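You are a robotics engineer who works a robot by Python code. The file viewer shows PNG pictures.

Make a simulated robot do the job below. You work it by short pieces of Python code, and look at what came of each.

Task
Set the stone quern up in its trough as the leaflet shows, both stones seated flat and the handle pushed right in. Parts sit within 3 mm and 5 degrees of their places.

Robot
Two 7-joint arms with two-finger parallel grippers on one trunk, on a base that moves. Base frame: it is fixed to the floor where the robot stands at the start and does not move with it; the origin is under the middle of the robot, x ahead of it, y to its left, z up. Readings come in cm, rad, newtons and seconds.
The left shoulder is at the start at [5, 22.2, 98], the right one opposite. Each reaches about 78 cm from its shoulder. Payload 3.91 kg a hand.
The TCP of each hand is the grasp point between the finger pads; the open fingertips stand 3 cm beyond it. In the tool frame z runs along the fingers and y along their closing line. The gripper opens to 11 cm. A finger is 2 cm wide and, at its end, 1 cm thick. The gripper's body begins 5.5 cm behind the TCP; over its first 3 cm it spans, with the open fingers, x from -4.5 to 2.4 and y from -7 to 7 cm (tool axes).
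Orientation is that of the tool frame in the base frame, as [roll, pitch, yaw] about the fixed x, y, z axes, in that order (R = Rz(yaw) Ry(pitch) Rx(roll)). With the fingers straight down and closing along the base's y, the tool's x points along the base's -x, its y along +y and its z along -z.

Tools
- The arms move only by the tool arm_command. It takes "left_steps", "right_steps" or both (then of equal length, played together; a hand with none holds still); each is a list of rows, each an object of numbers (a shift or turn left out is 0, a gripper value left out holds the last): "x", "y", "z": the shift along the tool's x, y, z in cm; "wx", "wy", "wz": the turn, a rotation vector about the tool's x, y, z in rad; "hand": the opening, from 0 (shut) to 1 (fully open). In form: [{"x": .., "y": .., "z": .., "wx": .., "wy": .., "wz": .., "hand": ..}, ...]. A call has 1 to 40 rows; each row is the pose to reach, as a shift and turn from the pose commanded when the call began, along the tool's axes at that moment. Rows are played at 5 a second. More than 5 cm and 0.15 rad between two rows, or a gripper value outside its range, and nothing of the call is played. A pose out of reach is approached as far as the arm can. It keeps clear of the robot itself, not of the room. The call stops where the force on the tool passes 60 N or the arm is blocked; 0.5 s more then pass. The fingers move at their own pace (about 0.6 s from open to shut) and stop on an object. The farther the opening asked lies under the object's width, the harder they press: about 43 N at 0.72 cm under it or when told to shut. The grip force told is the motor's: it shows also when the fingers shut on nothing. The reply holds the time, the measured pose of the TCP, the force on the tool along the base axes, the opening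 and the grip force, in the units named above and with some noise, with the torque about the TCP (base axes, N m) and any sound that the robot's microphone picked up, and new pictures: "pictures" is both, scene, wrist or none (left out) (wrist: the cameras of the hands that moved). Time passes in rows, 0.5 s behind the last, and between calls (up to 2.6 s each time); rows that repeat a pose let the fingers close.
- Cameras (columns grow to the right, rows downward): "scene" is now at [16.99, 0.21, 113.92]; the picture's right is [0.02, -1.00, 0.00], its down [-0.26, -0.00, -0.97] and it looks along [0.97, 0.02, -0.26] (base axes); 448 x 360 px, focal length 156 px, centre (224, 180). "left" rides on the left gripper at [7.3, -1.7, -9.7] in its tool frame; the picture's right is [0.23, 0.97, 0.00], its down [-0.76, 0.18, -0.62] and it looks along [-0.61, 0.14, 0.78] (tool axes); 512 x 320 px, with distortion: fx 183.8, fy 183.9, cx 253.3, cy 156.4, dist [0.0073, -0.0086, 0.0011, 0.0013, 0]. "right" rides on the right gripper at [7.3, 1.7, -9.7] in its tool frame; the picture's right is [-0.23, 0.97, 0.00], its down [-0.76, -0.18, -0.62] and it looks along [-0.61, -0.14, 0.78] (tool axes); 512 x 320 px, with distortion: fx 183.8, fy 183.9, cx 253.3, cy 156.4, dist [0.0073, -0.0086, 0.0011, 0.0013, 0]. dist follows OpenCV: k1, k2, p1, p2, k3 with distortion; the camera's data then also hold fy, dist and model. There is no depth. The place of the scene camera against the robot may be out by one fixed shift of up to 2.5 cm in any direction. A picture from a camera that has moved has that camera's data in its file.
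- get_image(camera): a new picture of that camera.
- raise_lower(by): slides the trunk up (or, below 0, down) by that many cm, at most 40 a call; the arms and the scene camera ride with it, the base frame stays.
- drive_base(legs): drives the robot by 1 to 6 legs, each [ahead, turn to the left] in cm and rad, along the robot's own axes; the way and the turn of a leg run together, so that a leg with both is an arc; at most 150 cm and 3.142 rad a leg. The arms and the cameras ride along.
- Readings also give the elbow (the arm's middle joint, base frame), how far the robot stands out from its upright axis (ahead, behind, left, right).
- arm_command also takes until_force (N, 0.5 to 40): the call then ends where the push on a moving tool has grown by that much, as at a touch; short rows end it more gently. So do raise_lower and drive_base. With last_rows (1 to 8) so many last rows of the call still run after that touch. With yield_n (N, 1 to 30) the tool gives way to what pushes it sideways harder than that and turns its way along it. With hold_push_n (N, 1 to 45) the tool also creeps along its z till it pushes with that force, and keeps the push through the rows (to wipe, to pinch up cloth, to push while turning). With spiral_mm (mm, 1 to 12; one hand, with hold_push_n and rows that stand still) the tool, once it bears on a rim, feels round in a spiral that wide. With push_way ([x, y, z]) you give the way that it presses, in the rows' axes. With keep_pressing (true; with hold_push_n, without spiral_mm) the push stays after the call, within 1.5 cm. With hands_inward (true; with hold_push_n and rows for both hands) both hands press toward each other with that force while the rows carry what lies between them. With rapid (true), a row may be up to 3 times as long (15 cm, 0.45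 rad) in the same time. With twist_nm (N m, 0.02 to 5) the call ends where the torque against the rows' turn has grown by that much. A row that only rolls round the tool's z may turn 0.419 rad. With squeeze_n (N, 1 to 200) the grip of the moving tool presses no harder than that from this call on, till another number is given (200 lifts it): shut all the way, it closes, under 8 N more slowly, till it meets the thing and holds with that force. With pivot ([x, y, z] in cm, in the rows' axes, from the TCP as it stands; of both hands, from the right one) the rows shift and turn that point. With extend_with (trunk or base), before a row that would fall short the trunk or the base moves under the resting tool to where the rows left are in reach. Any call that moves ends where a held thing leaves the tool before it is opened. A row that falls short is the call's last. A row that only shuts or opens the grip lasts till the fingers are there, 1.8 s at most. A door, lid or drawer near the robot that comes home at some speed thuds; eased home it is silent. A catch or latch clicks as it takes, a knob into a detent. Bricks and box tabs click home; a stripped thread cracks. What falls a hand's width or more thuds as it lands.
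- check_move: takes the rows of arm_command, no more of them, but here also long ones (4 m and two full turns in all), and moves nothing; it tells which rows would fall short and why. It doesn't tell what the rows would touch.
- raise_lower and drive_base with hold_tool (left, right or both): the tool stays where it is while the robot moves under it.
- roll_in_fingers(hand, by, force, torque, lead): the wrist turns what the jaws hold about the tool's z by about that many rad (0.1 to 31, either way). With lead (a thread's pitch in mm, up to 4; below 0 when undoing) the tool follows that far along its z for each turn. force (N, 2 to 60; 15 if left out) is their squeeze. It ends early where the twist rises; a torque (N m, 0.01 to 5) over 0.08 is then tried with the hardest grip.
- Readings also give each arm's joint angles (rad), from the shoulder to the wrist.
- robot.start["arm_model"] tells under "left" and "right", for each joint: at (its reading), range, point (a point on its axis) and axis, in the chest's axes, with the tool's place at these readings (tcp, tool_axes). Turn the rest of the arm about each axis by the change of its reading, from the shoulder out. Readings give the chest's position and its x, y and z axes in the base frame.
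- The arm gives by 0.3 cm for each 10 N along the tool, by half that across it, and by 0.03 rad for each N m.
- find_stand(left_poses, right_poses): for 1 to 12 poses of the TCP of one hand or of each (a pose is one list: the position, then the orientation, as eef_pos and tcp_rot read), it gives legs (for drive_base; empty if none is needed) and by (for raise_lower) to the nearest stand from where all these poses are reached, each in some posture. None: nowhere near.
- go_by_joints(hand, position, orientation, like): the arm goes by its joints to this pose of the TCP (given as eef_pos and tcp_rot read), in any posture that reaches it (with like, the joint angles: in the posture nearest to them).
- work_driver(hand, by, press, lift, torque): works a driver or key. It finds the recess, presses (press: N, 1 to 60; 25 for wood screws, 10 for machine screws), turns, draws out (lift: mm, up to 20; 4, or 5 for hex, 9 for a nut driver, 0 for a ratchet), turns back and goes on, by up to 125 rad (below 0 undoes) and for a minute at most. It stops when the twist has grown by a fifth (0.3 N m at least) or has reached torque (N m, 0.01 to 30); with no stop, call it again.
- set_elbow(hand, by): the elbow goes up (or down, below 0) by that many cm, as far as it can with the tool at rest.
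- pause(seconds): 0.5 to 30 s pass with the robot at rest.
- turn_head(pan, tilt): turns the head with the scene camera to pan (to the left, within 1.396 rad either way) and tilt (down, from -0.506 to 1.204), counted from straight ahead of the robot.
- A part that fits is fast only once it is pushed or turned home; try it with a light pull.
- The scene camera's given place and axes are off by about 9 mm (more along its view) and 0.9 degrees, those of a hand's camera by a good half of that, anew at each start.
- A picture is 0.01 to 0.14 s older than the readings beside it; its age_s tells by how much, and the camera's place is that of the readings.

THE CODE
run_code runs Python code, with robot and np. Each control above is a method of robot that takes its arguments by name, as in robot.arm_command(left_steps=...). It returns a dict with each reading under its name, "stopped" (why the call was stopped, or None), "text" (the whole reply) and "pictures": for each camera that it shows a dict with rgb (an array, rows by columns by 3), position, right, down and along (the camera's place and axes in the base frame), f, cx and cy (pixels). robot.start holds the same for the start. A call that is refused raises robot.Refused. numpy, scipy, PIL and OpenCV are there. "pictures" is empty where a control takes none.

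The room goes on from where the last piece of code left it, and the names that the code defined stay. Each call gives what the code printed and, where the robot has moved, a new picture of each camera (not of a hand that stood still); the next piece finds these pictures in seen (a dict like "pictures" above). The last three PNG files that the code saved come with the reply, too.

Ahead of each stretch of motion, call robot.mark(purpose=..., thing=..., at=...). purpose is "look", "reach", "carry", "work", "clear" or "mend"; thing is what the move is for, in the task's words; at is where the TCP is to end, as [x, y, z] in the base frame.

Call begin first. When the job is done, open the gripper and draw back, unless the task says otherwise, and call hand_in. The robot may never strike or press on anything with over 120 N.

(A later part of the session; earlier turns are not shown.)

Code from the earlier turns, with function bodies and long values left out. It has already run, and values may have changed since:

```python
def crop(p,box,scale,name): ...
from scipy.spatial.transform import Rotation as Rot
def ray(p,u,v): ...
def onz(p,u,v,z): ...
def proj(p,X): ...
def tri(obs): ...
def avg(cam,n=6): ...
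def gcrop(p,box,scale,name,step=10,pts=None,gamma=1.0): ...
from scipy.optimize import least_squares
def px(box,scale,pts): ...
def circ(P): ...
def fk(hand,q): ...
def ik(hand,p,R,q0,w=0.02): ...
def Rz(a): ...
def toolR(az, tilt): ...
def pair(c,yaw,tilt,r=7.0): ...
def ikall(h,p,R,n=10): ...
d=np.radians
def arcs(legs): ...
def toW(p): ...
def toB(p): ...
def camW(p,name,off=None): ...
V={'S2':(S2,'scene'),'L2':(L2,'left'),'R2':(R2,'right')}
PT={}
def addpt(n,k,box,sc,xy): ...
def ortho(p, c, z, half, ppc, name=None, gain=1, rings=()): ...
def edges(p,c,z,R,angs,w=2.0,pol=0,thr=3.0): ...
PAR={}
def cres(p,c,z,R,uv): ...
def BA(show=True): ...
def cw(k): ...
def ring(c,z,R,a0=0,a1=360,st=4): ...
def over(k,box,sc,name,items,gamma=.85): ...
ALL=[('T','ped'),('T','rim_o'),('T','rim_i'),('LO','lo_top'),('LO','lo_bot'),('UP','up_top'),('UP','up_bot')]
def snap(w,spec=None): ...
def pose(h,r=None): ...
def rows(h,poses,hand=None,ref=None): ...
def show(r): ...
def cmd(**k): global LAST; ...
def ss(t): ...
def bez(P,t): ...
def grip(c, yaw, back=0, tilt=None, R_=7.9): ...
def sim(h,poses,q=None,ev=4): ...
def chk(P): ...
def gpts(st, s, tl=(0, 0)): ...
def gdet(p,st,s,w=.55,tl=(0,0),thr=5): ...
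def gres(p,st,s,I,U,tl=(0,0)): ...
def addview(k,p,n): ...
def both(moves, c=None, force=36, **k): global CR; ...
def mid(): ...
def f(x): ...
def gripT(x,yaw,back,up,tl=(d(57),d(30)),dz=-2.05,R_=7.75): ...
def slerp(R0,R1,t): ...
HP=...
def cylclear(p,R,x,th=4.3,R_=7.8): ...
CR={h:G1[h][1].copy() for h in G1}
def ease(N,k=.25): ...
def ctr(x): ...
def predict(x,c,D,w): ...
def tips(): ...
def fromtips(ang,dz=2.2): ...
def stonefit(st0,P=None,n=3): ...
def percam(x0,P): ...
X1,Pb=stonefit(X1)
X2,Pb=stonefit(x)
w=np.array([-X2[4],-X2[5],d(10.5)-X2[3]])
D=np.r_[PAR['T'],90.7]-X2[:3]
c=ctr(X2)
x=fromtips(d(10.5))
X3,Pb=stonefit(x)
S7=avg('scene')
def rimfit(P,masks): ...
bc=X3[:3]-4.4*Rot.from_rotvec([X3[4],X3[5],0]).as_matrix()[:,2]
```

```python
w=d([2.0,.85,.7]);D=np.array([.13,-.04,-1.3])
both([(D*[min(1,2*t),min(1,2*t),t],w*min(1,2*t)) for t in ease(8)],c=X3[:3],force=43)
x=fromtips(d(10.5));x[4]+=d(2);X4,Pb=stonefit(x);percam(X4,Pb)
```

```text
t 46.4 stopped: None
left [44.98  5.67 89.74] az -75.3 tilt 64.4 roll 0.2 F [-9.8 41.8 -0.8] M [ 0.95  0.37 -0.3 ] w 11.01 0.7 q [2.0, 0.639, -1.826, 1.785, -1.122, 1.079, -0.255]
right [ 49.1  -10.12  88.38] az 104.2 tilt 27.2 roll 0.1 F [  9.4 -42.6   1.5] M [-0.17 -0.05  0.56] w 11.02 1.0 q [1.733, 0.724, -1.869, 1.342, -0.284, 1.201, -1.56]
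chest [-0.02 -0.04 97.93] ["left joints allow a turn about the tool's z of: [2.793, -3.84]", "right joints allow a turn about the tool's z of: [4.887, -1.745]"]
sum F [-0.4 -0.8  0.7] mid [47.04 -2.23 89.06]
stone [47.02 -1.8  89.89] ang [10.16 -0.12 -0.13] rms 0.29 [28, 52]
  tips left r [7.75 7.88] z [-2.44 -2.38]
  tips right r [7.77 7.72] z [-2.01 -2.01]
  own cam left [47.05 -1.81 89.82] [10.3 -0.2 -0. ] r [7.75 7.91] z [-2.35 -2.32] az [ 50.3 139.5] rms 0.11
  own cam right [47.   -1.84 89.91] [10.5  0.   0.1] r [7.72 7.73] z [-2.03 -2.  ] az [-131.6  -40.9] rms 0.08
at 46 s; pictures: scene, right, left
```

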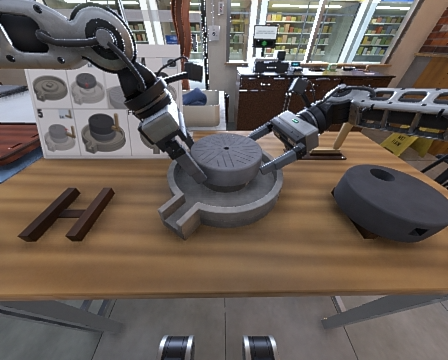

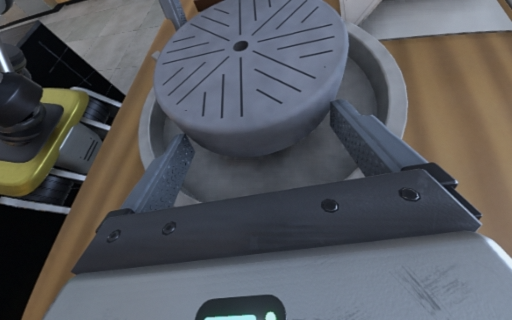

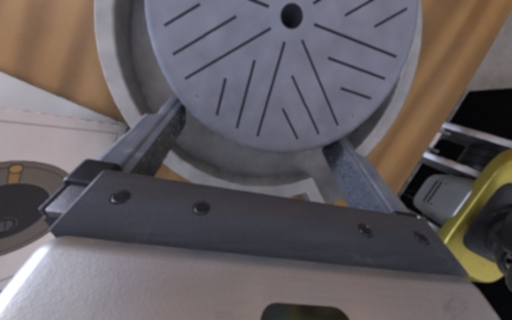

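```python
c=X4[:3].copy()
for tot in(-45,45):
    PP={h:[(Rz(d(tot)*t)@(pose(h)[0]-c)+c-[0,0,z],Rz(d(tot)*t)@pose(h)[1]) for t,z in [(t,0) for t in np.arange(1,16)/15]+[(1,1.2)]] for h in CR}
    chk(PP)
    for h in PP: sim(h,PP[h])
```

```text
every row is in reach
left 3 0.0 0.8 [ 1.93  0.6  -1.77  1.63 -1.04  1.18 -0.57] [ 29.  37. 107.]
left 7 0.0 0.71 [ 1.87  0.53 -1.72  1.46 -0.98  1.3  -0.86] [ 31.  36. 105.]
left 11 0.0 0.57 [ 1.83  0.44 -1.69  1.27 -0.95  1.44 -1.13] [ 32.  33. 105.]
left 15 0.0 0.49 [ 1.78  0.35 -1.68  1.13 -0.94  1.52 -1.33] [ 33.  31. 104.]
right 3 0.0 0.65 [ 1.8   0.88 -1.92  1.62 -0.33  0.9  -1.42] [ 25. -44. 102.]
right 7 0.0 0.55 [ 1.9   1.   -2.02  1.87 -0.42  0.6  -1.23] [ 22. -46. 103.]
right 11 0.0 0.31 [ 2.12  1.02 -2.26  2.1  -0.54  0.27 -0.98] [ 20. -47. 106.]
right 15 0.0 0.04 [ 2.31  0.91 -2.52  2.24 -0.52 -0.05 -0.87] [ 20. -45. 110.]
right hand would fall short: row 10, 11, 12, 13, 14, 15, 16 (row 10: joint 6 at its end (1 is at the shoulder); short by 0.4 cm and 0.035 rad; no clear posture reaches the last pose from here; it does with the base 10.0 cm ahead and 0.0 to the left; with extend_with the robot looks for a place from which the rows are in reach)
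left 3 0.0 0.61 [ 2.08  0.63 -1.88  1.9  -1.22  1.    0.09] [ 27.  38. 110.]
left 7 0.0 0.52 [ 2.16  0.59 -1.93  1.99 -1.32  0.96  0.45] [ 27.  37. 112.]
left 11 0.0 0.47 [ 2.23  0.51 -1.97  2.04 -1.4   0.96  0.8 ] [ 27.  35. 114.]
left 15 0.0 0.44 [ 2.25  0.43 -2.    2.07 -1.47  0.96  1.08] [ 27.  33. 115.]
right 3 0.0 0.49 [ 1.68  0.52 -1.84  1.   -0.27  1.52 -1.69] [ 32. -35. 100.]
right 7 0.0 0.11 [ 1.62  0.23 -1.84  0.49 -0.29  1.9  -1.84] [ 34. -27.  99.]
right 8 0.26 0.0 [ 1.64  0.1  -2.16  0.31 -0.01  2.01 -1.95] [ 35. -24.  99.]
right 9 1.09 0.0 [ 1.65  0.1  -2.19  0.32  0.    2.01 -1.98] [ 35. -23.  99.]
right 10 1.91 0.0 [ 1.66  0.09 -2.21  0.33  0.    2.01 -2.01] [ 35. -23.  99.]
right 11 2.7 0.0 [ 1.67  0.08 -2.22  0.34  0.    2.01 -2.03] [ 35. -23. 100.]
right 12 3.49 0.0 [ 1.68  0.07 -2.24  0.35  0.    2.01 -2.06] [ 35. -23. 100.]
right 13 4.25 0.0 [ 1.69  0.06 -2.26  0.36  0.    2.01 -2.09] [ 35. -22. 100.]
right 14 4.99 0.0 [ 1.69  0.04 -2.28  0.37  0.    2.01 -2.13] [ 35. -22. 100.]
right 15 4.93 0.0 [ 1.67  0.03 -2.3   0.35  0.    2.01 -2.15] [ 35. -22. 100.]
at 46 s; pictures: scene
```

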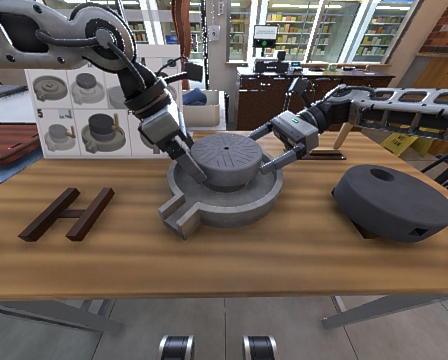

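```python
def piv(c,off=1.5):
    a=pose('left')[0]-pose('right')[0];a[2]=0;a/=np.linalg.norm(a)
    return np.array(c)-off*a+[.2,0,0]
robot.mark(purpose="work",thing="lower stone",at=list(toB(Rz(d(-45))@(pose('right')[0]-c)+c-[0,0,1])))
both([([0,.08*t,.2*min(1,6*t)],[0,0,d(-32)*t]) for t in ease(18)],c=piv(X4[:3]),force=40)
x=fromtips(X4[3]-d(32));x[4:]=0;X5,Pb=stonefit(x);percam(X5,Pb)
```

```text
t 50.3 stopped: None
left [48.95  6.35 89.69] az -106.2 tilt 64.4 roll 0.1 F [15.  37.  -0.8] M [ 1.08 -0.28 -0.09] w 11.01 1.2 q [1.833, 0.506, -1.679, 1.379, -0.974, 1.391, -1.009]
right [44.23 -9.26 88.42] az 73.3 tilt 26.7 roll 0.1 F [-11.8 -38.2  -0.1] M [-0.24 -0.16  0.57] w 11.02 1.0 q [1.997, 1.016, -2.122, 2.021, -0.504, 0.389, -1.073]
chest [ 0.04 -0.11 97.82] ["left joints allow a turn about the tool's z of: [2.094, -4.538]", "right joints allow a turn about the tool's z of: [4.887, -2.443]"]
sum F [ 3.2 -1.2 -0.9] mid [46.59 -1.45 89.05]
stone [46.86 -1.16 89.71] ang [-20.55   0.4   -0.1 ] rms 0.31 [28, 52]
  tips left r [7.77 7.9 ] z [-2.34 -2.32]
  tips right r [7.84 7.57] z [-1.71 -1.69]
  own cam left [46.91 -1.05 89.97] [-20.6   0.1  -0.2] r [7.68 7.84] z [-2.59 -2.54] az [ 49.9 140.1] rms 0.11
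  own cam right [46.84 -1.33 89.82] [-20.4   0.3  -0.1] r [7.74 7.43] z [-1.83 -1.81] az [-133.9  -40.9] rms 0.08
at 50 s; pictures: scene, right, left
```

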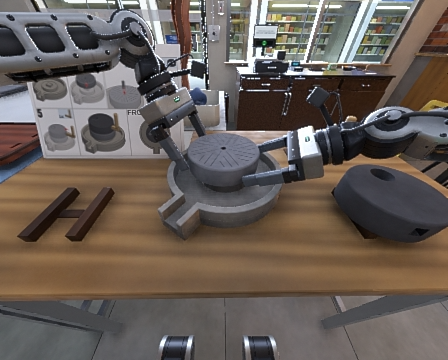

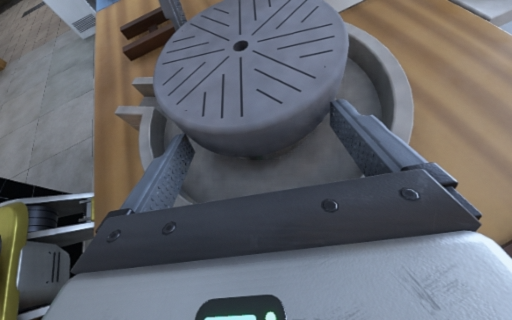

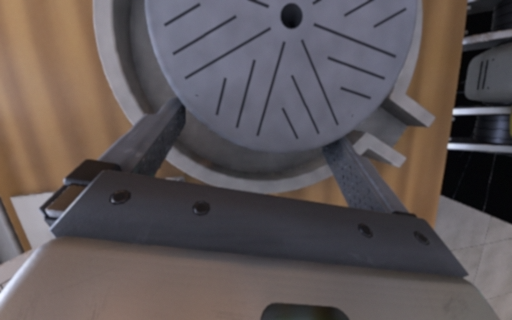

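```python
TT=rimfit(Pb,{'left':lambda u,v:((u<150)&(v<100))|((u>190)&(u<320)&(v>150)&(v<187))|((u>418)&(v<70)),'right':lambda u,v:((u>355)&(v<125))})
print(X5[:2],PAR['T'])
D=np.r_[np.array([47.03,-1.7])-[46.87,-1.19],0];da=d(-34.7)-X5[3]
both([(D*min(1,1.5*t),[0,0,da*t]) for t in ease(12)],c=piv(X5[:3])-[.9,0,0],force=40)
x=fromtips(X5[3]+da);x[4:]=0;X6,Pb=stonefit(x);percam(X6,Pb)
```

```text
rim left [47.04 -1.52] 54 0.24
 rim right [46.85 -1.87] 37 0.32
[46.8624369  -1.16043468] [47.01786584 -1.64771591]
t 53.1 stopped: None
left [50.83  5.02 89.85] az -120.4 tilt 64.4 roll 0.1 F [22.9 32.7 -5.1] M [ 0.93 -0.45 -0.21] w 11.01 0.3 q [1.789, 0.358, -1.639, 1.126, -0.955, 1.557, -1.312]
right [42.34 -8.89 87.86] az 59.0 tilt 27.7 roll -0.0 F [-17.6 -37.   -6.2] M [-0.53 -0.07  0.35] w 11.02 0.7 q [2.36, 0.89, -2.545, 2.257, -0.506, -0.056, -0.843]
chest [ 0.08 -0.11 97.82] ["left joints allow a turn about the tool's z of: [1.745, -4.712]", "right joints allow a turn about the tool's z of: [5.934, -2.618]"]
sum F [  5.4  -4.2 -11.3] mid [46.59 -1.94 88.85]
stone [46.93 -1.79 89.65] ang [-34.74   2.96  -1.76] rms 0.11 [28, 48]
  tips left r [7.73 7.85] z [-2.43 -2.4 ]
  tips right r [7.94 7.55] z [-1.98 -1.98]
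  own cam left [46.95 -1.77 89.72] [-34.7   2.8  -1.7] r [7.71 7.84] z [-2.48 -2.44] az [ 49.8 139.8] rms 0.1
  own cam right [46.92 -1.83 89.67] [-34.7   3.   -1.8] r [7.92 7.52] z [-2. -2.] az [-133.2  -42.4] rms 0.08
at 53 s; pictures: scene, right, left
```

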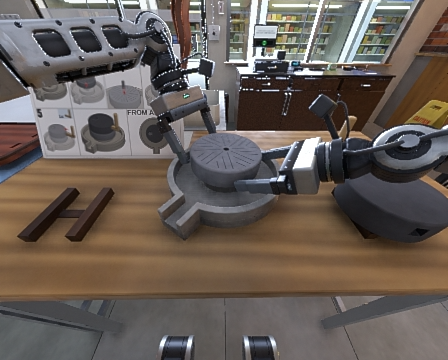

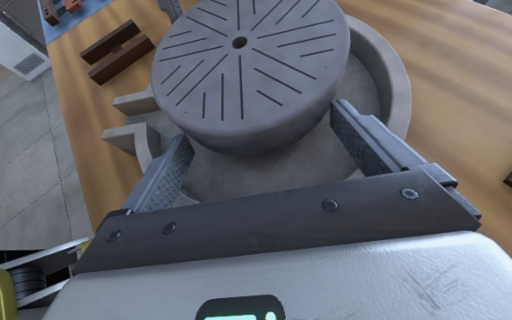

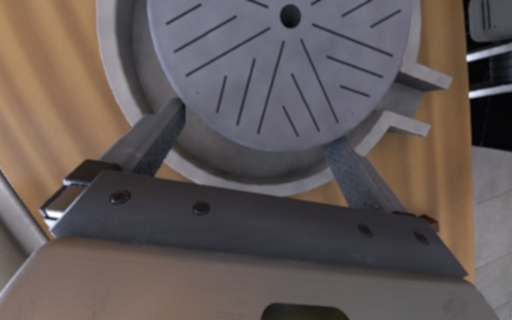

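```python
robot.mark(purpose="carry",thing="lower stone",at=list(toB(pose('right')[0]-[0,0,.7])))
D=np.array([.14,-.08,-1.25]);w=d([-1.6,1.0,0])
both([(D*[min(1,2*t),min(1,2*t),t],w*min(1,2*t)) for t in ease(8)],c=piv(X6[:3]-[0,0,4]),force=36)
x=fromtips(X6[3]);x[4:]=0;X7,Pb=stonefit(x);percam(X7,Pb)
```

```text
t 54.9 stopped: None
left [50.93  5.17 88.45] az -120.7 tilt 62.3 roll 0.1 F [18.1 32.3 -7. ] M [ 0.83 -0.51 -0.13] w 11.01 0.1 q [1.749, 0.363, -1.634, 1.114, -0.949, 1.541, -1.344]
right [42.46 -8.92 87.22] az 58.9 tilt 28.9 roll -0.1 F [-20.3 -30.    1.1] M [-0.22 -0.09  0.17] w 11.01 0.6 q [2.356, 0.86, -2.559, 2.25, -0.497, -0.065, -0.84]
chest [-0.01 -0.08 97.84] ["left joints allow a turn about the tool's z of: [1.745, -4.712]", "right joints allow a turn about the tool's z of: [5.934, -2.443]"]
sum F [-2.3  2.3 -5.9] mid [46.69 -1.87 87.83]
stone [46.99 -1.63 88.57] ang [-35.65  -0.49   0.04] rms 0.51 [28, 51]
  tips left r [7.78 7.92] z [-2.3  -2.23]
  tips right r [7.84 7.65] z [-1.93 -1.99]
  own cam left [47.14 -1.58 88.77] [-35.2  -0.2   0.2] r [7.61 7.89] z [-2.49 -2.47] az [ 50.3 140.6] rms 0.11
  own cam right [46.93 -1.63 88.6 ] [-34.9   0.1   0.2] r [7.78 7.69] z [-1.97 -1.94] az [-131.8  -41.1] rms 0.08
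at 55 s; pictures: scene, right, left
```

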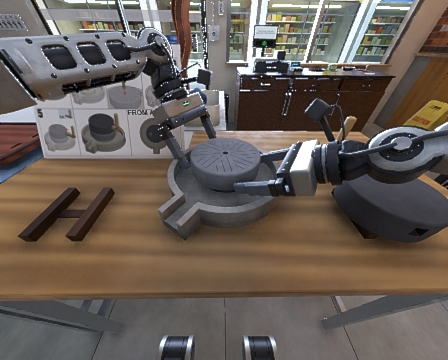

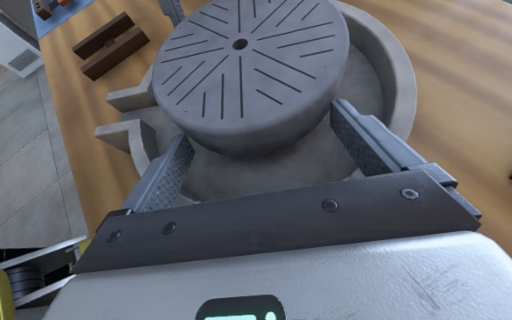

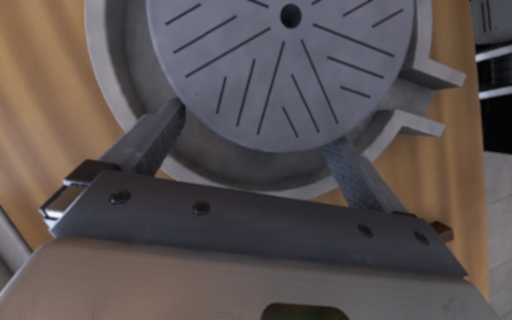

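```python
PIN=PAR['pintop'].copy();print(PIN)
a=pose('left')[0]-pose('right')[0];a[2]=0;a/=np.linalg.norm(a)
REF={'left':(pose('left')[0]-1.0*a,CR['left']),'right':(pose('right')[0]+1.2*a,CR['right'])}
N=20;PATH={}
RPIN=toolR(d(80),d(90));WAITL=(np.array([48,13.5,93.5]),toolR(d(-100),d(30)))
pl=REF['left'][0];pr=REF['right'][0]
PATH['left']=[(pl+a*s,CR['left']) for s in(.5,1.2,2.0)]+[(bez([pl+2.4*a,pl+5*a+[0,0,2],WAITL[0]],1-(1-min(1,1.5*t))**2),slerp(CR['left'],WAITL[1],ss(min(1,1.3*t)))) for t in np.arange(1,N+1)/N]
PREP=np.r_[PIN[:2],PIN[2]+3+2.5]
PATH['right']=[(pr-a*s,CR['right']) for s in(.5,1.3,2.2)]+[(bez([pr-2.8*a,pr-5*a+[0,0,7],PREP+[-4,2,7],PREP],t),slerp(CR['right'],RPIN,ss(min(1,1.2*u)))) for t,u in zip(ease(N),np.arange(1,N+1)/N)]
HAND=[1]*8+list(np.linspace(1,.33,10))+[.33]*5
chk(PATH)
XU=np.r_[PAR['UP'],87.3,0,0,0]
for h in PATH: sim(h,PATH[h]);print([round(float(cylclear(p,R,X7)),1) for p,R in PATH[h]])
print([round(float(cylclear(p,R,XU,5.5)),1) for p,R in PATH['right']])
chk({'right':PATH['right']+[(PREP-[0,0,4],RPIN),(PREP+[0,0,9],RPIN),(np.r_[PAR['T'],98],RPIN),(np.r_[PAR['T'],92],RPIN)]})
```

```text
[ 60.43685227 -24.52238518  84.18132056]
right hand would fall short: row 8, 9, 10, 11, 12, 13, 14, 15, 16, 17, 18, 19, 20, 21, 22, 23 (row 8: joint 7 at its end (1 is at the shoulder); short by 1.3 cm and 0.087 rad; another posture of the arm reaches the last pose; with extend_with the robot looks for a place from which the rows are in reach)
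left 3 0.0 0.41 [ 1.73  0.38 -1.61  1.03 -0.91  1.59 -1.43] [ 33.  31. 102.]
left 7 0.0 0.44 [ 1.73  0.53 -1.56  1.13 -0.83  1.57 -1.37] [ 31.  35. 102.]
left 11 0.0 0.55 [ 1.68  0.73 -1.5   1.31 -0.71  1.46 -1.28] [ 28.  40. 101.]
left 15 0.0 0.67 [ 1.62  0.85 -1.46  1.42 -0.62  1.34 -1.24] [26. 43. 99.]
left 19 0.0 0.7 [ 1.6   0.86 -1.45  1.43 -0.6   1.31 -1.23] [26. 43. 99.]
[-0.5, -0.0, 0.6, 1.4, 1.8, 2.1, 2.4, 2.8, 3.3, 3.9, 4.5, 5.0, 5.5, 5.8, 6.1, 6.2, 6.3, 6.3, 6.3, 6.3, 6.3, 6.3, 6.3]
right 3 0.01 0.0 [ 2.37  0.95 -2.57  2.28  0.4  -0.03 -1.79] [ 19. -46. 110.]
right 5 0.37 0.0 [ 2.18  1.08 -2.22  2.27  1.57 -0.33 -3.  ] [ 18. -48. 106.]
right 6 0.99 0.0 [ 2.01  1.12 -1.95  2.26  1.57 -0.54 -3.  ] [ 19. -48. 103.]
right 7 1.79 0.0 [ 1.78  1.11 -1.61  2.23  1.57 -0.79 -3.  ] [ 20. -48. 101.]
right 8 2.75 0.0 [ 1.6   1.05 -1.33  2.18  1.57 -1.03 -3.  ] [ 22. -47.  99.]
right 9 3.85 0.0 [ 1.53  0.97 -1.18  2.11  1.57 -1.24 -3.  ] [ 23. -46.  98.]
right 10 5.09 0.0 [ 1.53  0.9  -1.13  2.03  1.57 -1.4  -3.  ] [ 25. -44.  98.]
right 11 6.49 0.0 [ 1.57  0.84 -1.14  1.95  1.57 -1.52 -3.  ] [ 26. -43.  99.]
right 12 8.02 0.0 [ 1.63  0.8  -1.2   1.88  1.57 -1.59 -3.  ] [ 27. -42. 100.]
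right 13 9.59 0.0 [ 1.71  0.77 -1.31  1.82  1.57 -1.61 -3.  ] [ 27. -42. 102.]
right 14 11.15 0.0 [ 1.81  0.75 -1.46  1.78  1.57 -1.58 -3.  ] [ 27. -41. 104.]
right 15 12.59 0.0 [ 1.94  0.73 -1.66  1.75  1.57 -1.5  -3.  ] [ 27. -41. 106.]
right 16 13.81 0.0 [ 2.08  0.68 -1.91  1.74  1.57 -1.36 -3.  ] [ 26. -40. 109.]
right 17 14.71 0.0 [ 2.24  0.61 -2.21  1.76  1.57 -1.14 -3.  ] [ 26. -38. 113.]
right 18 15.19 0.0 [ 2.39  0.47 -2.53  1.78  1.57 -0.84 -3.  ] [ 25. -35. 117.]
right 19 15.33 0.0 [ 2.38  0.45 -2.57  1.77  1.55 -0.79 -3.  ] [ 25. -34. 116.]
right 20 15.35 0.0 [ 2.36  0.45 -2.57  1.75  1.53 -0.79 -3.  ] [ 25. -34. 116.]
right 21 15.35 0.0 [ 2.35  0.46 -2.57  1.74  1.52 -0.78 -3.  ] [ 26. -34. 116.]
right 22 15.34 0.0 [ 2.34  0.46 -2.57  1.74  1.52 -0.78 -3.  ] [ 26. -34. 116.]
[-0.6, -0.1, 0.6, 1.1, 1.2, 1.4, 1.8, 1.9, 2.2, 2.7, 3.3, 4.1, 5.1, 6.2, 7.5, 8.9, 10.3, 11.6, 12.7, 13.4, 13.8, 14.0, 14.0]
[4.4, 3.6, 2.8, 2.4, 2.9, 4.0, 5.4, 6.6, 7.7, 8.5, 9.2, 9.9, 10.4, 10.1, 9.5, 9.2, 9.2, 9.4, 9.8, 10.1, 10.4, 10.6, 10.6]
right hand would fall short: row 8, 9, 10, 11, 12, 13, 14, 15, 16, 17, 18, 19, 20, 21, 22, 23, 24, 25, 26, 27 (row 8: joint 7 at its end (1 is at the shoulder); short by 1.3 cm and 0.087 rad; the last pose is in reach with the trunk moved by -5.0 cm; with extend_with the robot looks for a place from which the rows are in reach)
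at 55 s; pictures: scene
```

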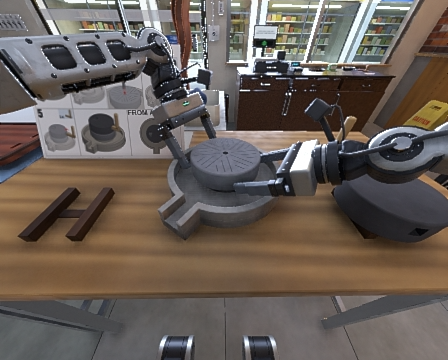

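```python
az0=np.arctan2(CR['right'][0,1],-CR['right'][1,1]);tl0=np.arctan2(-CR['right'][2,2],CR['right'][2,0]);print(np.degrees([az0,tl0]))
RPIN=toolR(d(90),d(90));N=22
pre=[(pr-a*s,toolR(az0+d(k),tl0)) for s,k in((.5,0),(1.3,1),(2.3,3))]
PATH['right']=pre+[(bez([pr-3.2*a,pr-5*a+[4,-1,5],PREP+[-4,2,6],PREP],t),toolR(az0+d(6)+(d(84)-az0)*(1-(1-min(1,1.6*u))**2),tl0+(d(90)-tl0)*ss(np.clip((u-.1)/.85,0,1)))) for t,u in zip(ease(N),np.arange(1,N+1)/N)]
PATH['left']=(PATH['left']+[PATH['left'][-1]]*2)[:N+3]
HAND=[1]*10+list(np.linspace(1,.33,10))+[.33]*5
chk(PATH);sim('right',PATH['right'])
print([round(float(cylclear(p,R,X7)),1) for p,R in PATH['right']])
print([round(float(cylclear(p,R,XU,5.5)),1) for p,R in PATH['right']])
print([round(float((HP@R.T+p)[:,2].min()),1) for p,R in PATH['right']])
chk({'right':PATH['right']+[(PREP-[0,0,4],RPIN),(PREP+[0,0,9],RPIN),(np.r_[PAR['T'],98],RPIN),(np.r_[PAR['T'],92],RPIN)]})
```

```text
[58.64005039 27.88333179]
every row is in reach
right 3 0.0 0.19 [ 2.2   1.06 -2.38  2.18 -0.53  0.23 -1.02] [ 18. -48. 106.]
right 7 0.0 0.35 [ 2.13  1.04 -2.21  1.97 -0.44  0.61 -1.16] [ 20. -47. 106.]
right 11 0.0 0.34 [ 2.21  0.84 -2.22  1.62 -0.47  1.01 -1.17] [ 23. -43. 109.]
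right 15 0.0 0.28 [ 2.2   0.59 -2.29  1.22 -0.58  1.32 -1.22] [ 26. -38. 112.]
right 19 0.0 0.2 [ 2.1   0.36 -2.37  0.85 -0.7   1.48 -1.32] [ 30. -32. 111.]
right 23 0.0 0.15 [ 2.02  0.27 -2.41  0.69 -0.76  1.51 -1.37] [ 32. -29. 109.]
[-0.6, -0.2, 0.4, 0.4, 0.2, 0.2, 0.3, 0.8, 1.7, 2.9, 3.8, 4.4, 5.2, 6.2, 7.3, 8.5, 9.6, 10.8, 12.0, 13.0, 13.9, 14.5, 14.8, 15.0, 15.1]
[4.4, 3.7, 3.0, 2.7, 3.0, 3.2, 3.6, 4.3, 5.0, 5.6, 5.8, 6.2, 7.0, 7.8, 8.6, 8.8, 8.6, 8.7, 8.9, 9.2, 9.5, 9.8, 10.0, 10.1, 10.2]
[84.9, 84.9, 84.9, 85.0, 85.3, 85.7, 86.2, 86.7, 87.4, 88.0, 88.5, 88.9, 89.3, 89.5, 89.7, 89.7, 89.6, 89.4, 89.1, 88.5, 88.0, 87.5, 87.1, 86.8, 86.7]
right hand would fall short: row 27 (row 27: joint 4 at its end (1 is at the shoulder); short by 1.1 cm and 0.0 rad; another posture of the arm reaches the last pose; with extend_with the robot looks for a place from which the rows are in reach)
at 55 s; pictures: scene
```

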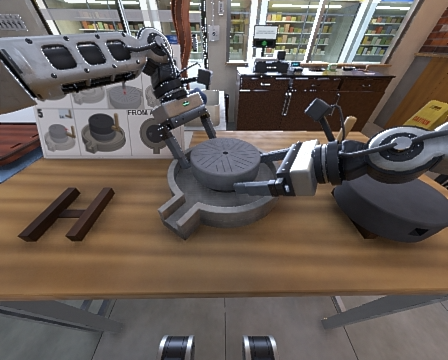

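```python
pre=[(pr-a*s+[0,0,z],toolR(az0+d(k),tl0)) for s,k,z in((.6,0,0),(1.6,.5,0),(2.9,2.5,.3))]
PATH['right']=pre+[(bez([pr-4.0*a+[0,0,.9],pr-5.5*a+[3,-1,7],PREP+[-4,2,5],PREP],t),toolR(az0+d(5)+(d(85)-az0)*(1-(1-min(1,1.6*u))**2),tl0+(d(90)-tl0)*ss(np.clip((u-.1)/.85,0,1)))) for t,u in zip(np.sin(np.arange(1,N+1)/N*np.pi/2),np.arange(1,N+1)/N)]
t=robot.check_move(**{h+'_steps':rows(h,PATH[h],ref=REF[h]) for h in PATH})['text'];print(t)
cl=[round(float(cylclear(p,R,X7)),1) for p,R in PATH['right']];print(cl)
cu=[round(float(cylclear(p,R,XU,5.5)),1) for p,R in PATH['right']];print(cu)
if 'short' not in t and min(cl[2:])>.7 and min(cu)>2:
    robot.mark(purpose="reach",thing="pin",at=list(toB(PIN+[0,0,1.8])))
    cmd(left_steps=rows('left',PATH['left'],ref=REF['left']),right_steps=rows('right',PATH['right'],HAND,ref=REF['right']))
    print(WAITL[0],PREP)
    S8=avg('scene');L8=avg('left');R8=avg('right');addview('L8',L8,'left');addview('R8',R8,'right');V['S8']=(S8,'scene')
    gcrop(R8,(150,40,370,210),6,'a.png',10,proj(cw('R8'),PIN),.8)
```

```text
every row is in reach
[-0.5, 0.1, 0.9, 1.8, 2.6, 3.5, 4.1, 4.6, 5.2, 6.0, 6.8, 7.7, 8.6, 9.6, 10.5, 11.4, 12.2, 12.9, 13.5, 14.0, 14.5, 14.7, 14.9, 15.0, 15.1]
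[4.3, 3.4, 2.5, 3.5, 4.4, 4.9, 5.4, 5.6, 5.6, 6.0, 6.5, 7.1, 7.7, 8.4, 9.0, 9.1, 9.3, 9.4, 9.6, 9.8, 9.9, 10.0, 10.1, 10.2, 10.2]
t 60.1 stopped: None
left [47.4  12.75 93.76] az -99.9 tilt 30.2 roll -0.2 F [-0.4 -0.  -1. ] M [ 0.03  0.   -0.03] w 11.01 0.0 q [1.595, 0.867, -1.429, 1.475, -0.618, 1.286, -1.201]
right [ 60.32 -24.67  89.95] az 89.7 tilt 90.1 roll -0.5 F [-0.1 -0.8  0. ] M [-0.03  0.01 -0.03] w 3.71 0.0 q [1.951, 0.316, -2.182, 0.67, -0.972, 1.583, -1.325]
chest [ 0.06 -0.1  97.92] ["left joints allow a turn about the tool's z of: [1.92, -4.712]", "right joints allow a turn about the tool's z of: [4.363, -1.745]"]
[48.  13.5 93.5] [ 60.43685227 -24.52238518  89.68132056]
at 60 s; pictures: scene, right, left, a.png
```

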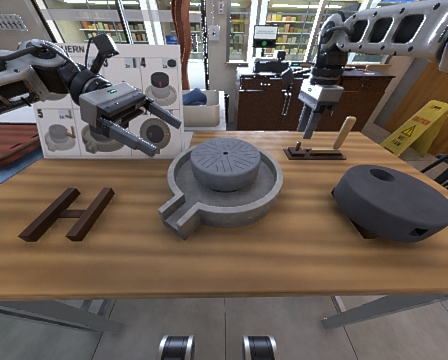

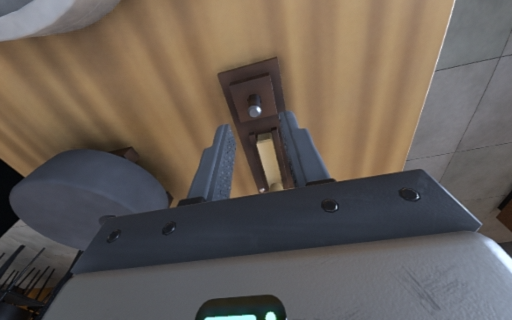

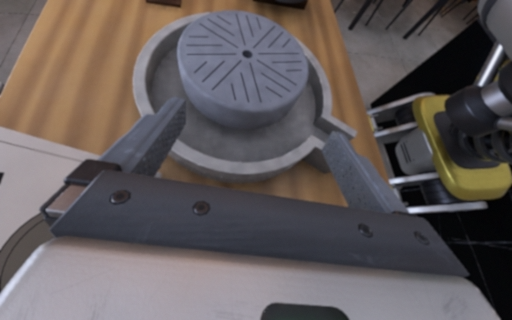

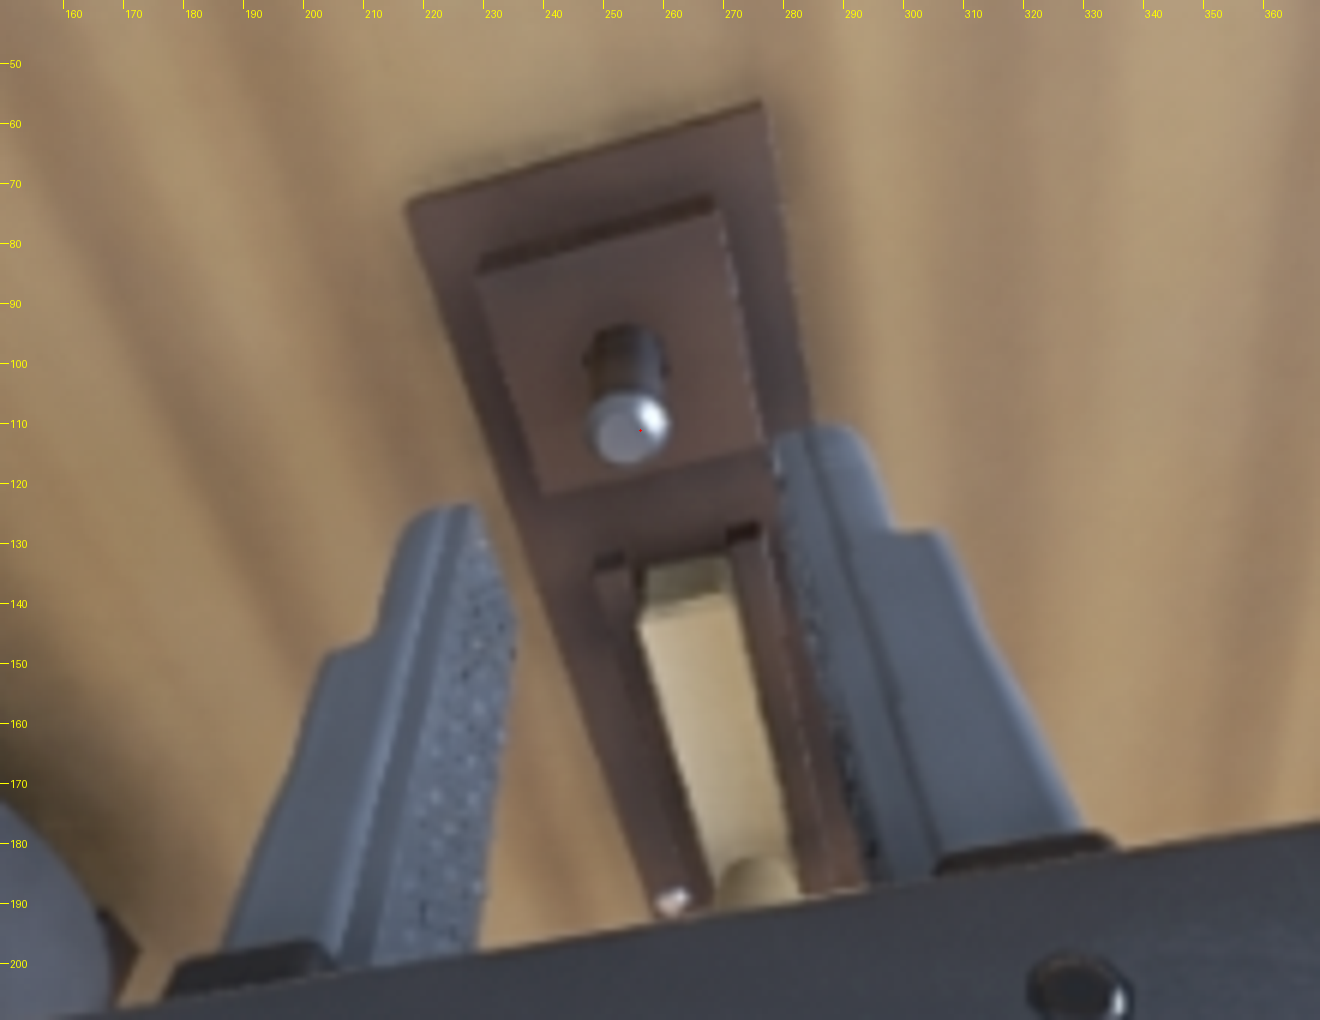

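```python
B8=(150,40)
addpt('pintop','R8',B8,6,(626,436));addpt('rack_l','R8',B8,6,(405,202))
PT['pintop'].pop('L2',None)
addpt('blk_nl','R8',B8,6,(475,277));addpt('blk_nl','S2',(278,110),14,(200,617));addpt('blk_nl','R2',(200,132),14,(897,205))
BA(False);print({k:PAR[k].round(2) for k in('pintop','rack_l','blk_nl','T','UP','up_top','vR8')})
c8=cw('R8');zb=PAR['blk_nl'][2]
Q=np.array([onz(c8,*q,zb) for q in px(B8,6,[(475,277),(717,211),(765,449),(542,493)])]);print(Q.round(2),Q.mean(0))
print('pin dia',np.linalg.norm(np.subtract(*[onz(c8,*q,PAR['pintop'][2]-.25) for q in px(B8,6,[(587,430),(669,424)])])))
XL,_=stonefit(X7,{'left':L8});XL2,_=stonefit(XL,{'left':L8,'scene':S8})
rimfit({'left':L8},{'left':lambda u,v:((u<175)&(v<100))|((u>190)&(u<290)&(v>140))|((u>312)&(v<110))})
gcrop(S8,(270,95,362,165),12,'a.png',10,gamma=.8)
```

```text
{'pintop': array([ 60.27, -24.49,  84.41]), 'rack_l': array([ 57.18, -21.57,  80.01]), 'blk_nl': array([ 58.25, -22.59,  81.51]), 'T': array([47.04, -1.64]), 'UP': array([ 37.19, -32.75]), 'up_top': array([87.21,  7.74]), 'vR8': array([ 0.01,  0.01,  0.  , -0.  ,  0.  ,  0.  ])}
[[ 58.24 -22.59  81.51]
 [ 62.17 -22.52  81.51]
 [ 62.27 -26.6   81.51]
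 [ 58.22 -26.5   81.51]] [ 60.22465884 -24.55083007  81.50770464]
pin dia 1.2166456604228928
stone [47.06 -1.67 88.68] ang [-35.19  -0.01   0.08] rms 0.07 [56]
  tips left r [11.66 13.55] z [4.46 4.41]
  tips right r [23.3  28.92] z [-1.68 -1.76]
stone [47.07 -1.57 88.76] ang [-35.21   0.19   0.01] rms 0.19 [56, 34]
  tips left r [11.58 13.47] z [4.35 4.3 ]
  tips right r [23.39 28.99] z [-1.69 -1.78]
 rim left [47.14 -1.7 ] 109 0.18
at 60 s; pictures: a.png
```

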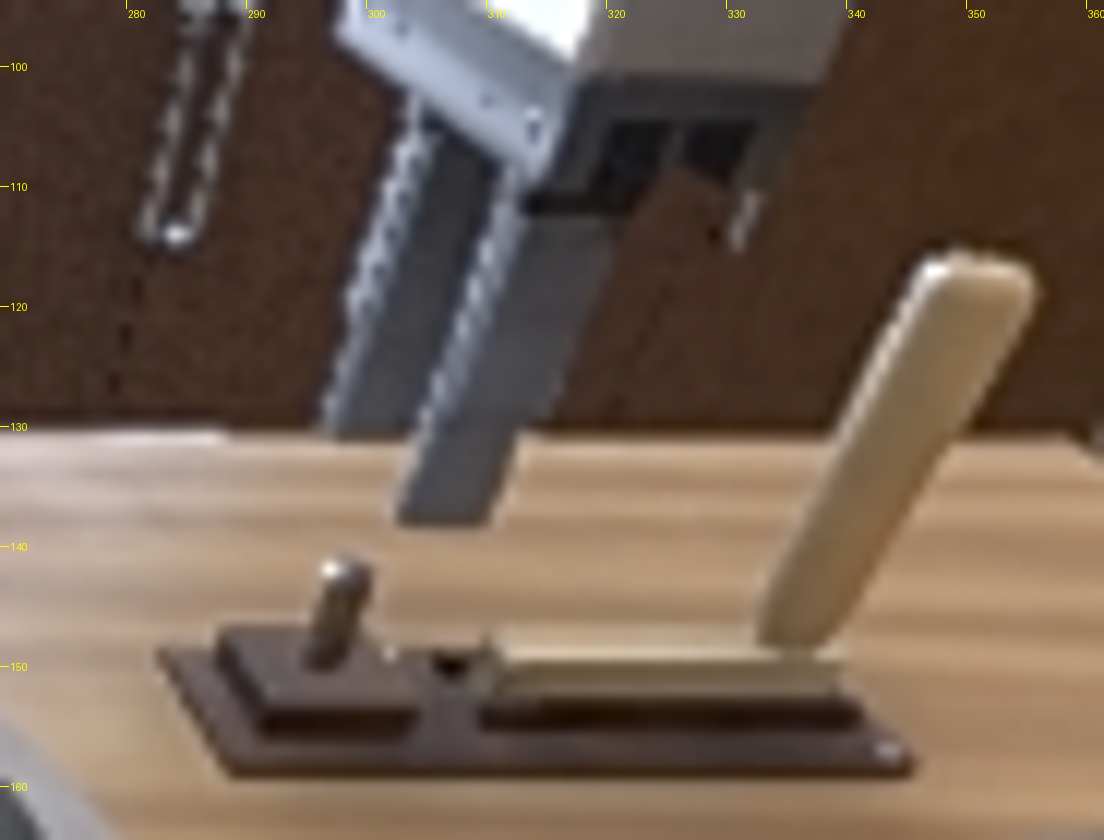

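```python
def meas(h,n=6):
    rs=[robot.get_image(camera=h) for _ in range(n)]
    if h+'_eef_pos' not in rs[0]: return pose(h)
    ps=[pose(h,r) for r in rs];return np.mean([p for p,_ in ps],0),Rot.from_matrix([R for _,R in ps]).mean().as_matrix()
print(meas('right')[0],pose('right')[0])
GP=np.array([60.25,-24.52,86.1]);p0,R0=pose('right')
cmd(right_steps=rows('right',[(p0+(GP-p0)*[min(1,2*t),min(1,2*t),t],slerp(R0,RPIN,min(1,2*t))) for t in ease(6)],np.linspace(.3,.22,6)))
R9=avg('right',3);gcrop(R9,(200,80,320,180),9,'a.png',10,proj(camW(R9,'right'),[PAR['pintop'],pose('right')[0]+pose('right')[1][:,2]*1.7]),.8)
```

```text
[ 60.31954058 -24.66920195  89.95      ] [ 60.31954058 -24.66920195  89.95      ]
t 61.6 stopped: None
left [47.41 12.76 93.76] az -99.9 tilt 30.2 roll -0.2 F [-0.3 -0.3  0. ] M [-0.    0.01  0.02] w 11.01 0.0 q [1.595, 0.867, -1.428, 1.475, -0.618, 1.286, -1.201]
right [ 60.49 -24.46  85.96] az 90.3 tilt 90.1 roll -0.1 F [ 0.  -0.4 -0.3] M [ 0.01  0.01 -0.02] w 2.34 0.0 q [1.904, 0.346, -2.183, 0.75, -0.998, 1.491, -1.297]
chest [ 0.06 -0.09 97.92] ["right joints allow a turn about the tool's z of: [4.363, -1.745]"]
at 62 s; pictures: scene, right, a.png
```

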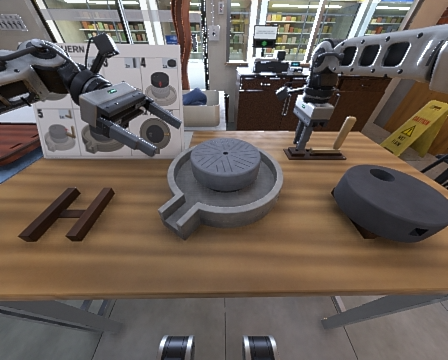

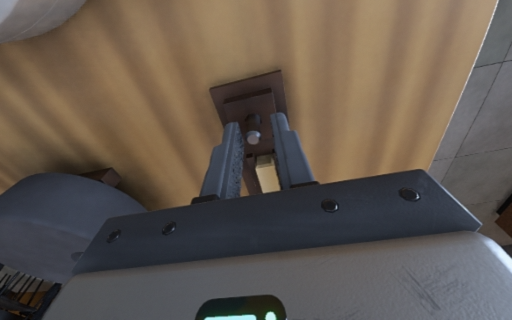

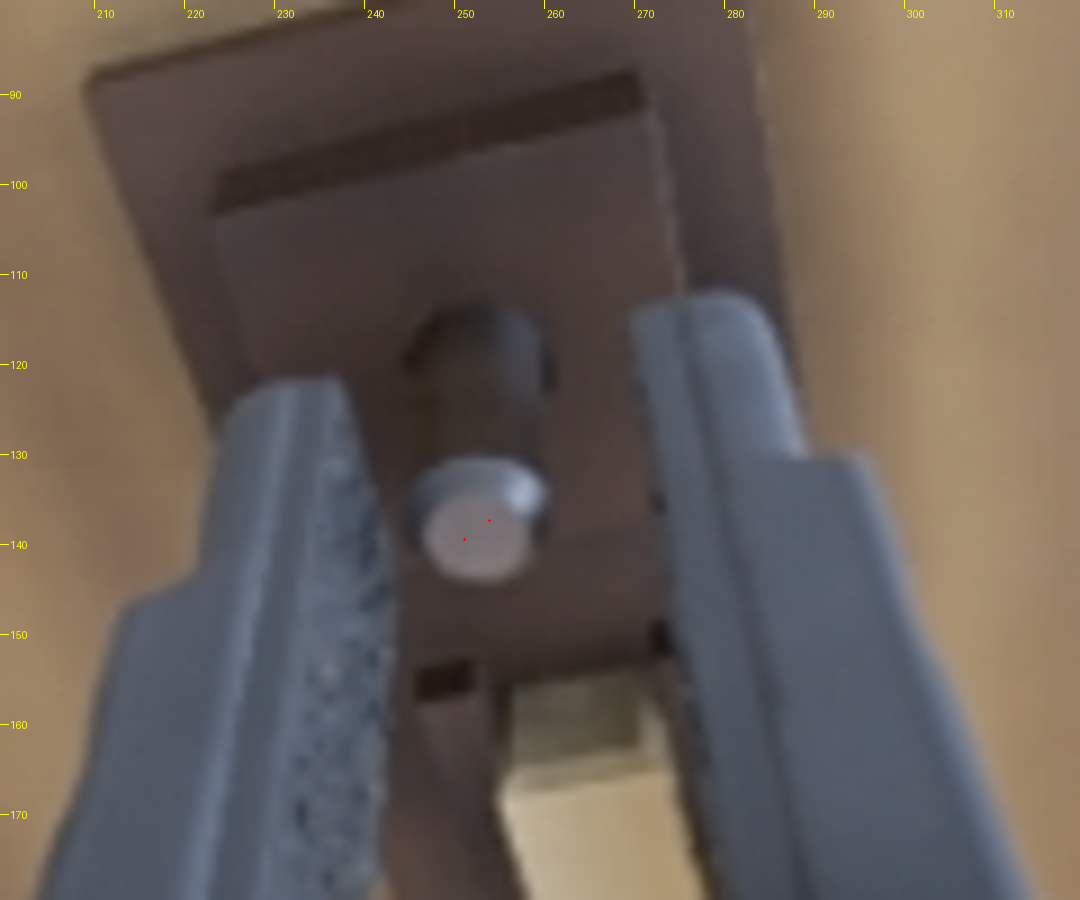

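```python
p0,R0=pose('right')
cmd(right_steps=rows('right',[(p0+[-.12,0,0],R0)]*4,0.0),squeeze_n=30)
GRP=pose('right')[0].copy()
R10=avg('right',3);gcrop(R10,(200,80,320,180),9,'a.png',10,proj(camW(R10,'right'),[PAR['pintop'],pose('right')[0]+pose('right')[1][:,2]*1.55]),.8)
```

```text
t 62.9 stopped: None
left [47.4  12.76 93.76] az -99.9 tilt 30.2 roll -0.2 F [-0.1 -0.6  0.3] M [0.   0.   0.01] w 11.01 0.2 q [1.595, 0.867, -1.428, 1.475, -0.618, 1.286, -1.201]
right [ 60.34 -24.4   85.97] az 90.3 tilt 90.1 roll 0.2 F [0.4 0.  0.2] M [-0.01  0.02  0.02] w 1.08 26.1 q [1.915, 0.358, -2.185, 0.784, -1.004, 1.477, -1.281]
chest [ 0.06 -0.09 97.92] ["right joints allow a turn about the tool's z of: [4.363, -1.745]"]
at 63 s; pictures: scene, right, a.png
```

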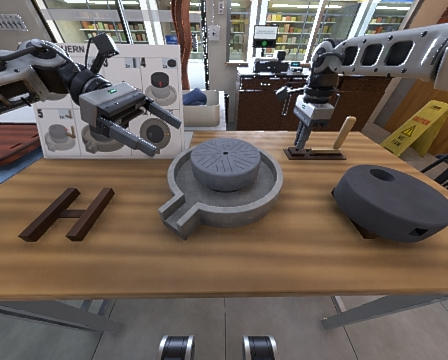

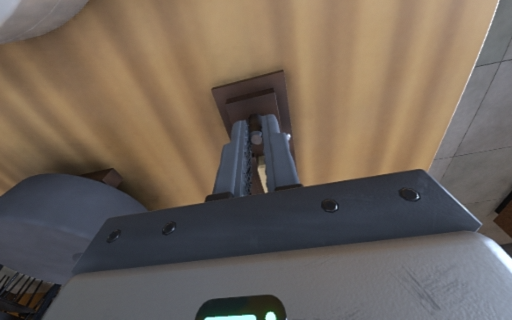

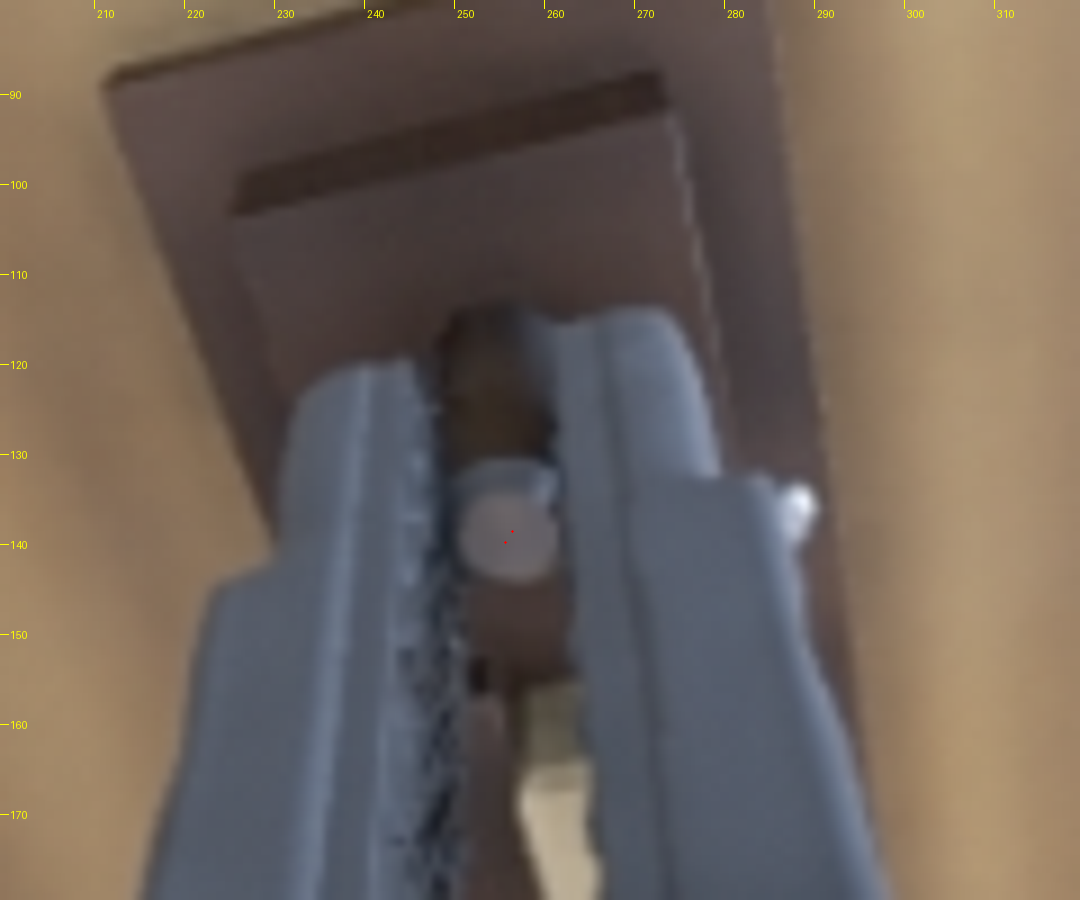

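```python
p0,R0=pose('right');HOV=np.array([47.05,-1.66,95.2]);N=15
P=[(p0+[0,0,z],R0) for z in(.5,1.4,2.6)]+[(bez([p0+[0,0,2.6],p0+[-.5,.5,11],HOV+[3,-6,4],HOV],t),slerp(R0,RPIN,t)) for t in np.sin(np.arange(1,N+1)/N*np.pi/2)**1.25]
t=robot.check_move(right_steps=rows('right',P))['text'];print(t,[(round(float(np.linalg.norm(p[:2]-PAR['T']))),round(float(p[2]-5.7),1)) for p,_ in P])
if 'short' not in t:
    robot.mark(purpose="carry",thing="pin",at=list(toB(HOV-[0,0,3])))
    cmd(right_steps=rows('right',P))
    R11=avg('right',4);L11=avg('left',4);S11=avg('scene',4)
    XR,_=stonefit(XL,{'right':R11});p,R=pose('right');ax=[p+R[:,2]*s for s in(3,4,5,5.6,p[2]-88.7)]
    for P_,n,f in((R11,'right','a.png'),(L11,'left','b.png'),(S11,'scene','c.png')):
        C=camW(P_,n);u=proj(C,ax[3])[0].astype(int);k=36 if n!='scene' else 22
        gcrop(P_,(u[0]-k,u[1]-k,u[0]+k,u[1]+k),400//k,f,10,proj(C,ax),.8)
```

```text
every row is in reach [(26, 80.8), (26, 81.7), (26, 82.9), (26, 84.3), (25, 86.0), (23, 87.7), (21, 89.1), (18, 90.2), (15, 90.9), (12, 91.3), (9, 91.4), (6, 91.3), (4, 91.0), (3, 90.6), (1, 90.2), (1, 89.8), (0, 89.6), (0, 89.5)]
t 66.8 stopped: None
left [47.58 12.75 93.94] az -99.9 tilt 30.2 roll -0.2 F [-0.1  0.4  0.1] M [ 0.01 -0.02 -0.02] w 11.01 0.0 q [1.595, 0.866, -1.428, 1.475, -0.618, 1.286, -1.201]
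right [46.97 -1.64 95.24] az 89.8 tilt 89.8 roll -0.1 F [ 0.1  0.5 -0.7] M [-0.01 -0.04 -0.01] w 1.08 26.1 q [2.22, 0.134, -2.019, 1.272, -0.852, 1.485, -0.613]
chest [-0.05  0.02 98.03] ["right joints allow a turn about the tool's z of: [3.84, -2.443]"]
stone [47.07 -1.63 88.7 ] ang [-35.31   0.1    0.27] rms 0.1 [41]
  tips left r [11.7  13.45] z [4.62 4.53]
  tips right r [5.71 5.47] z [3.53 3.55]
at 67 s; pictures: scene, right, a.png, b.png, c.png
```

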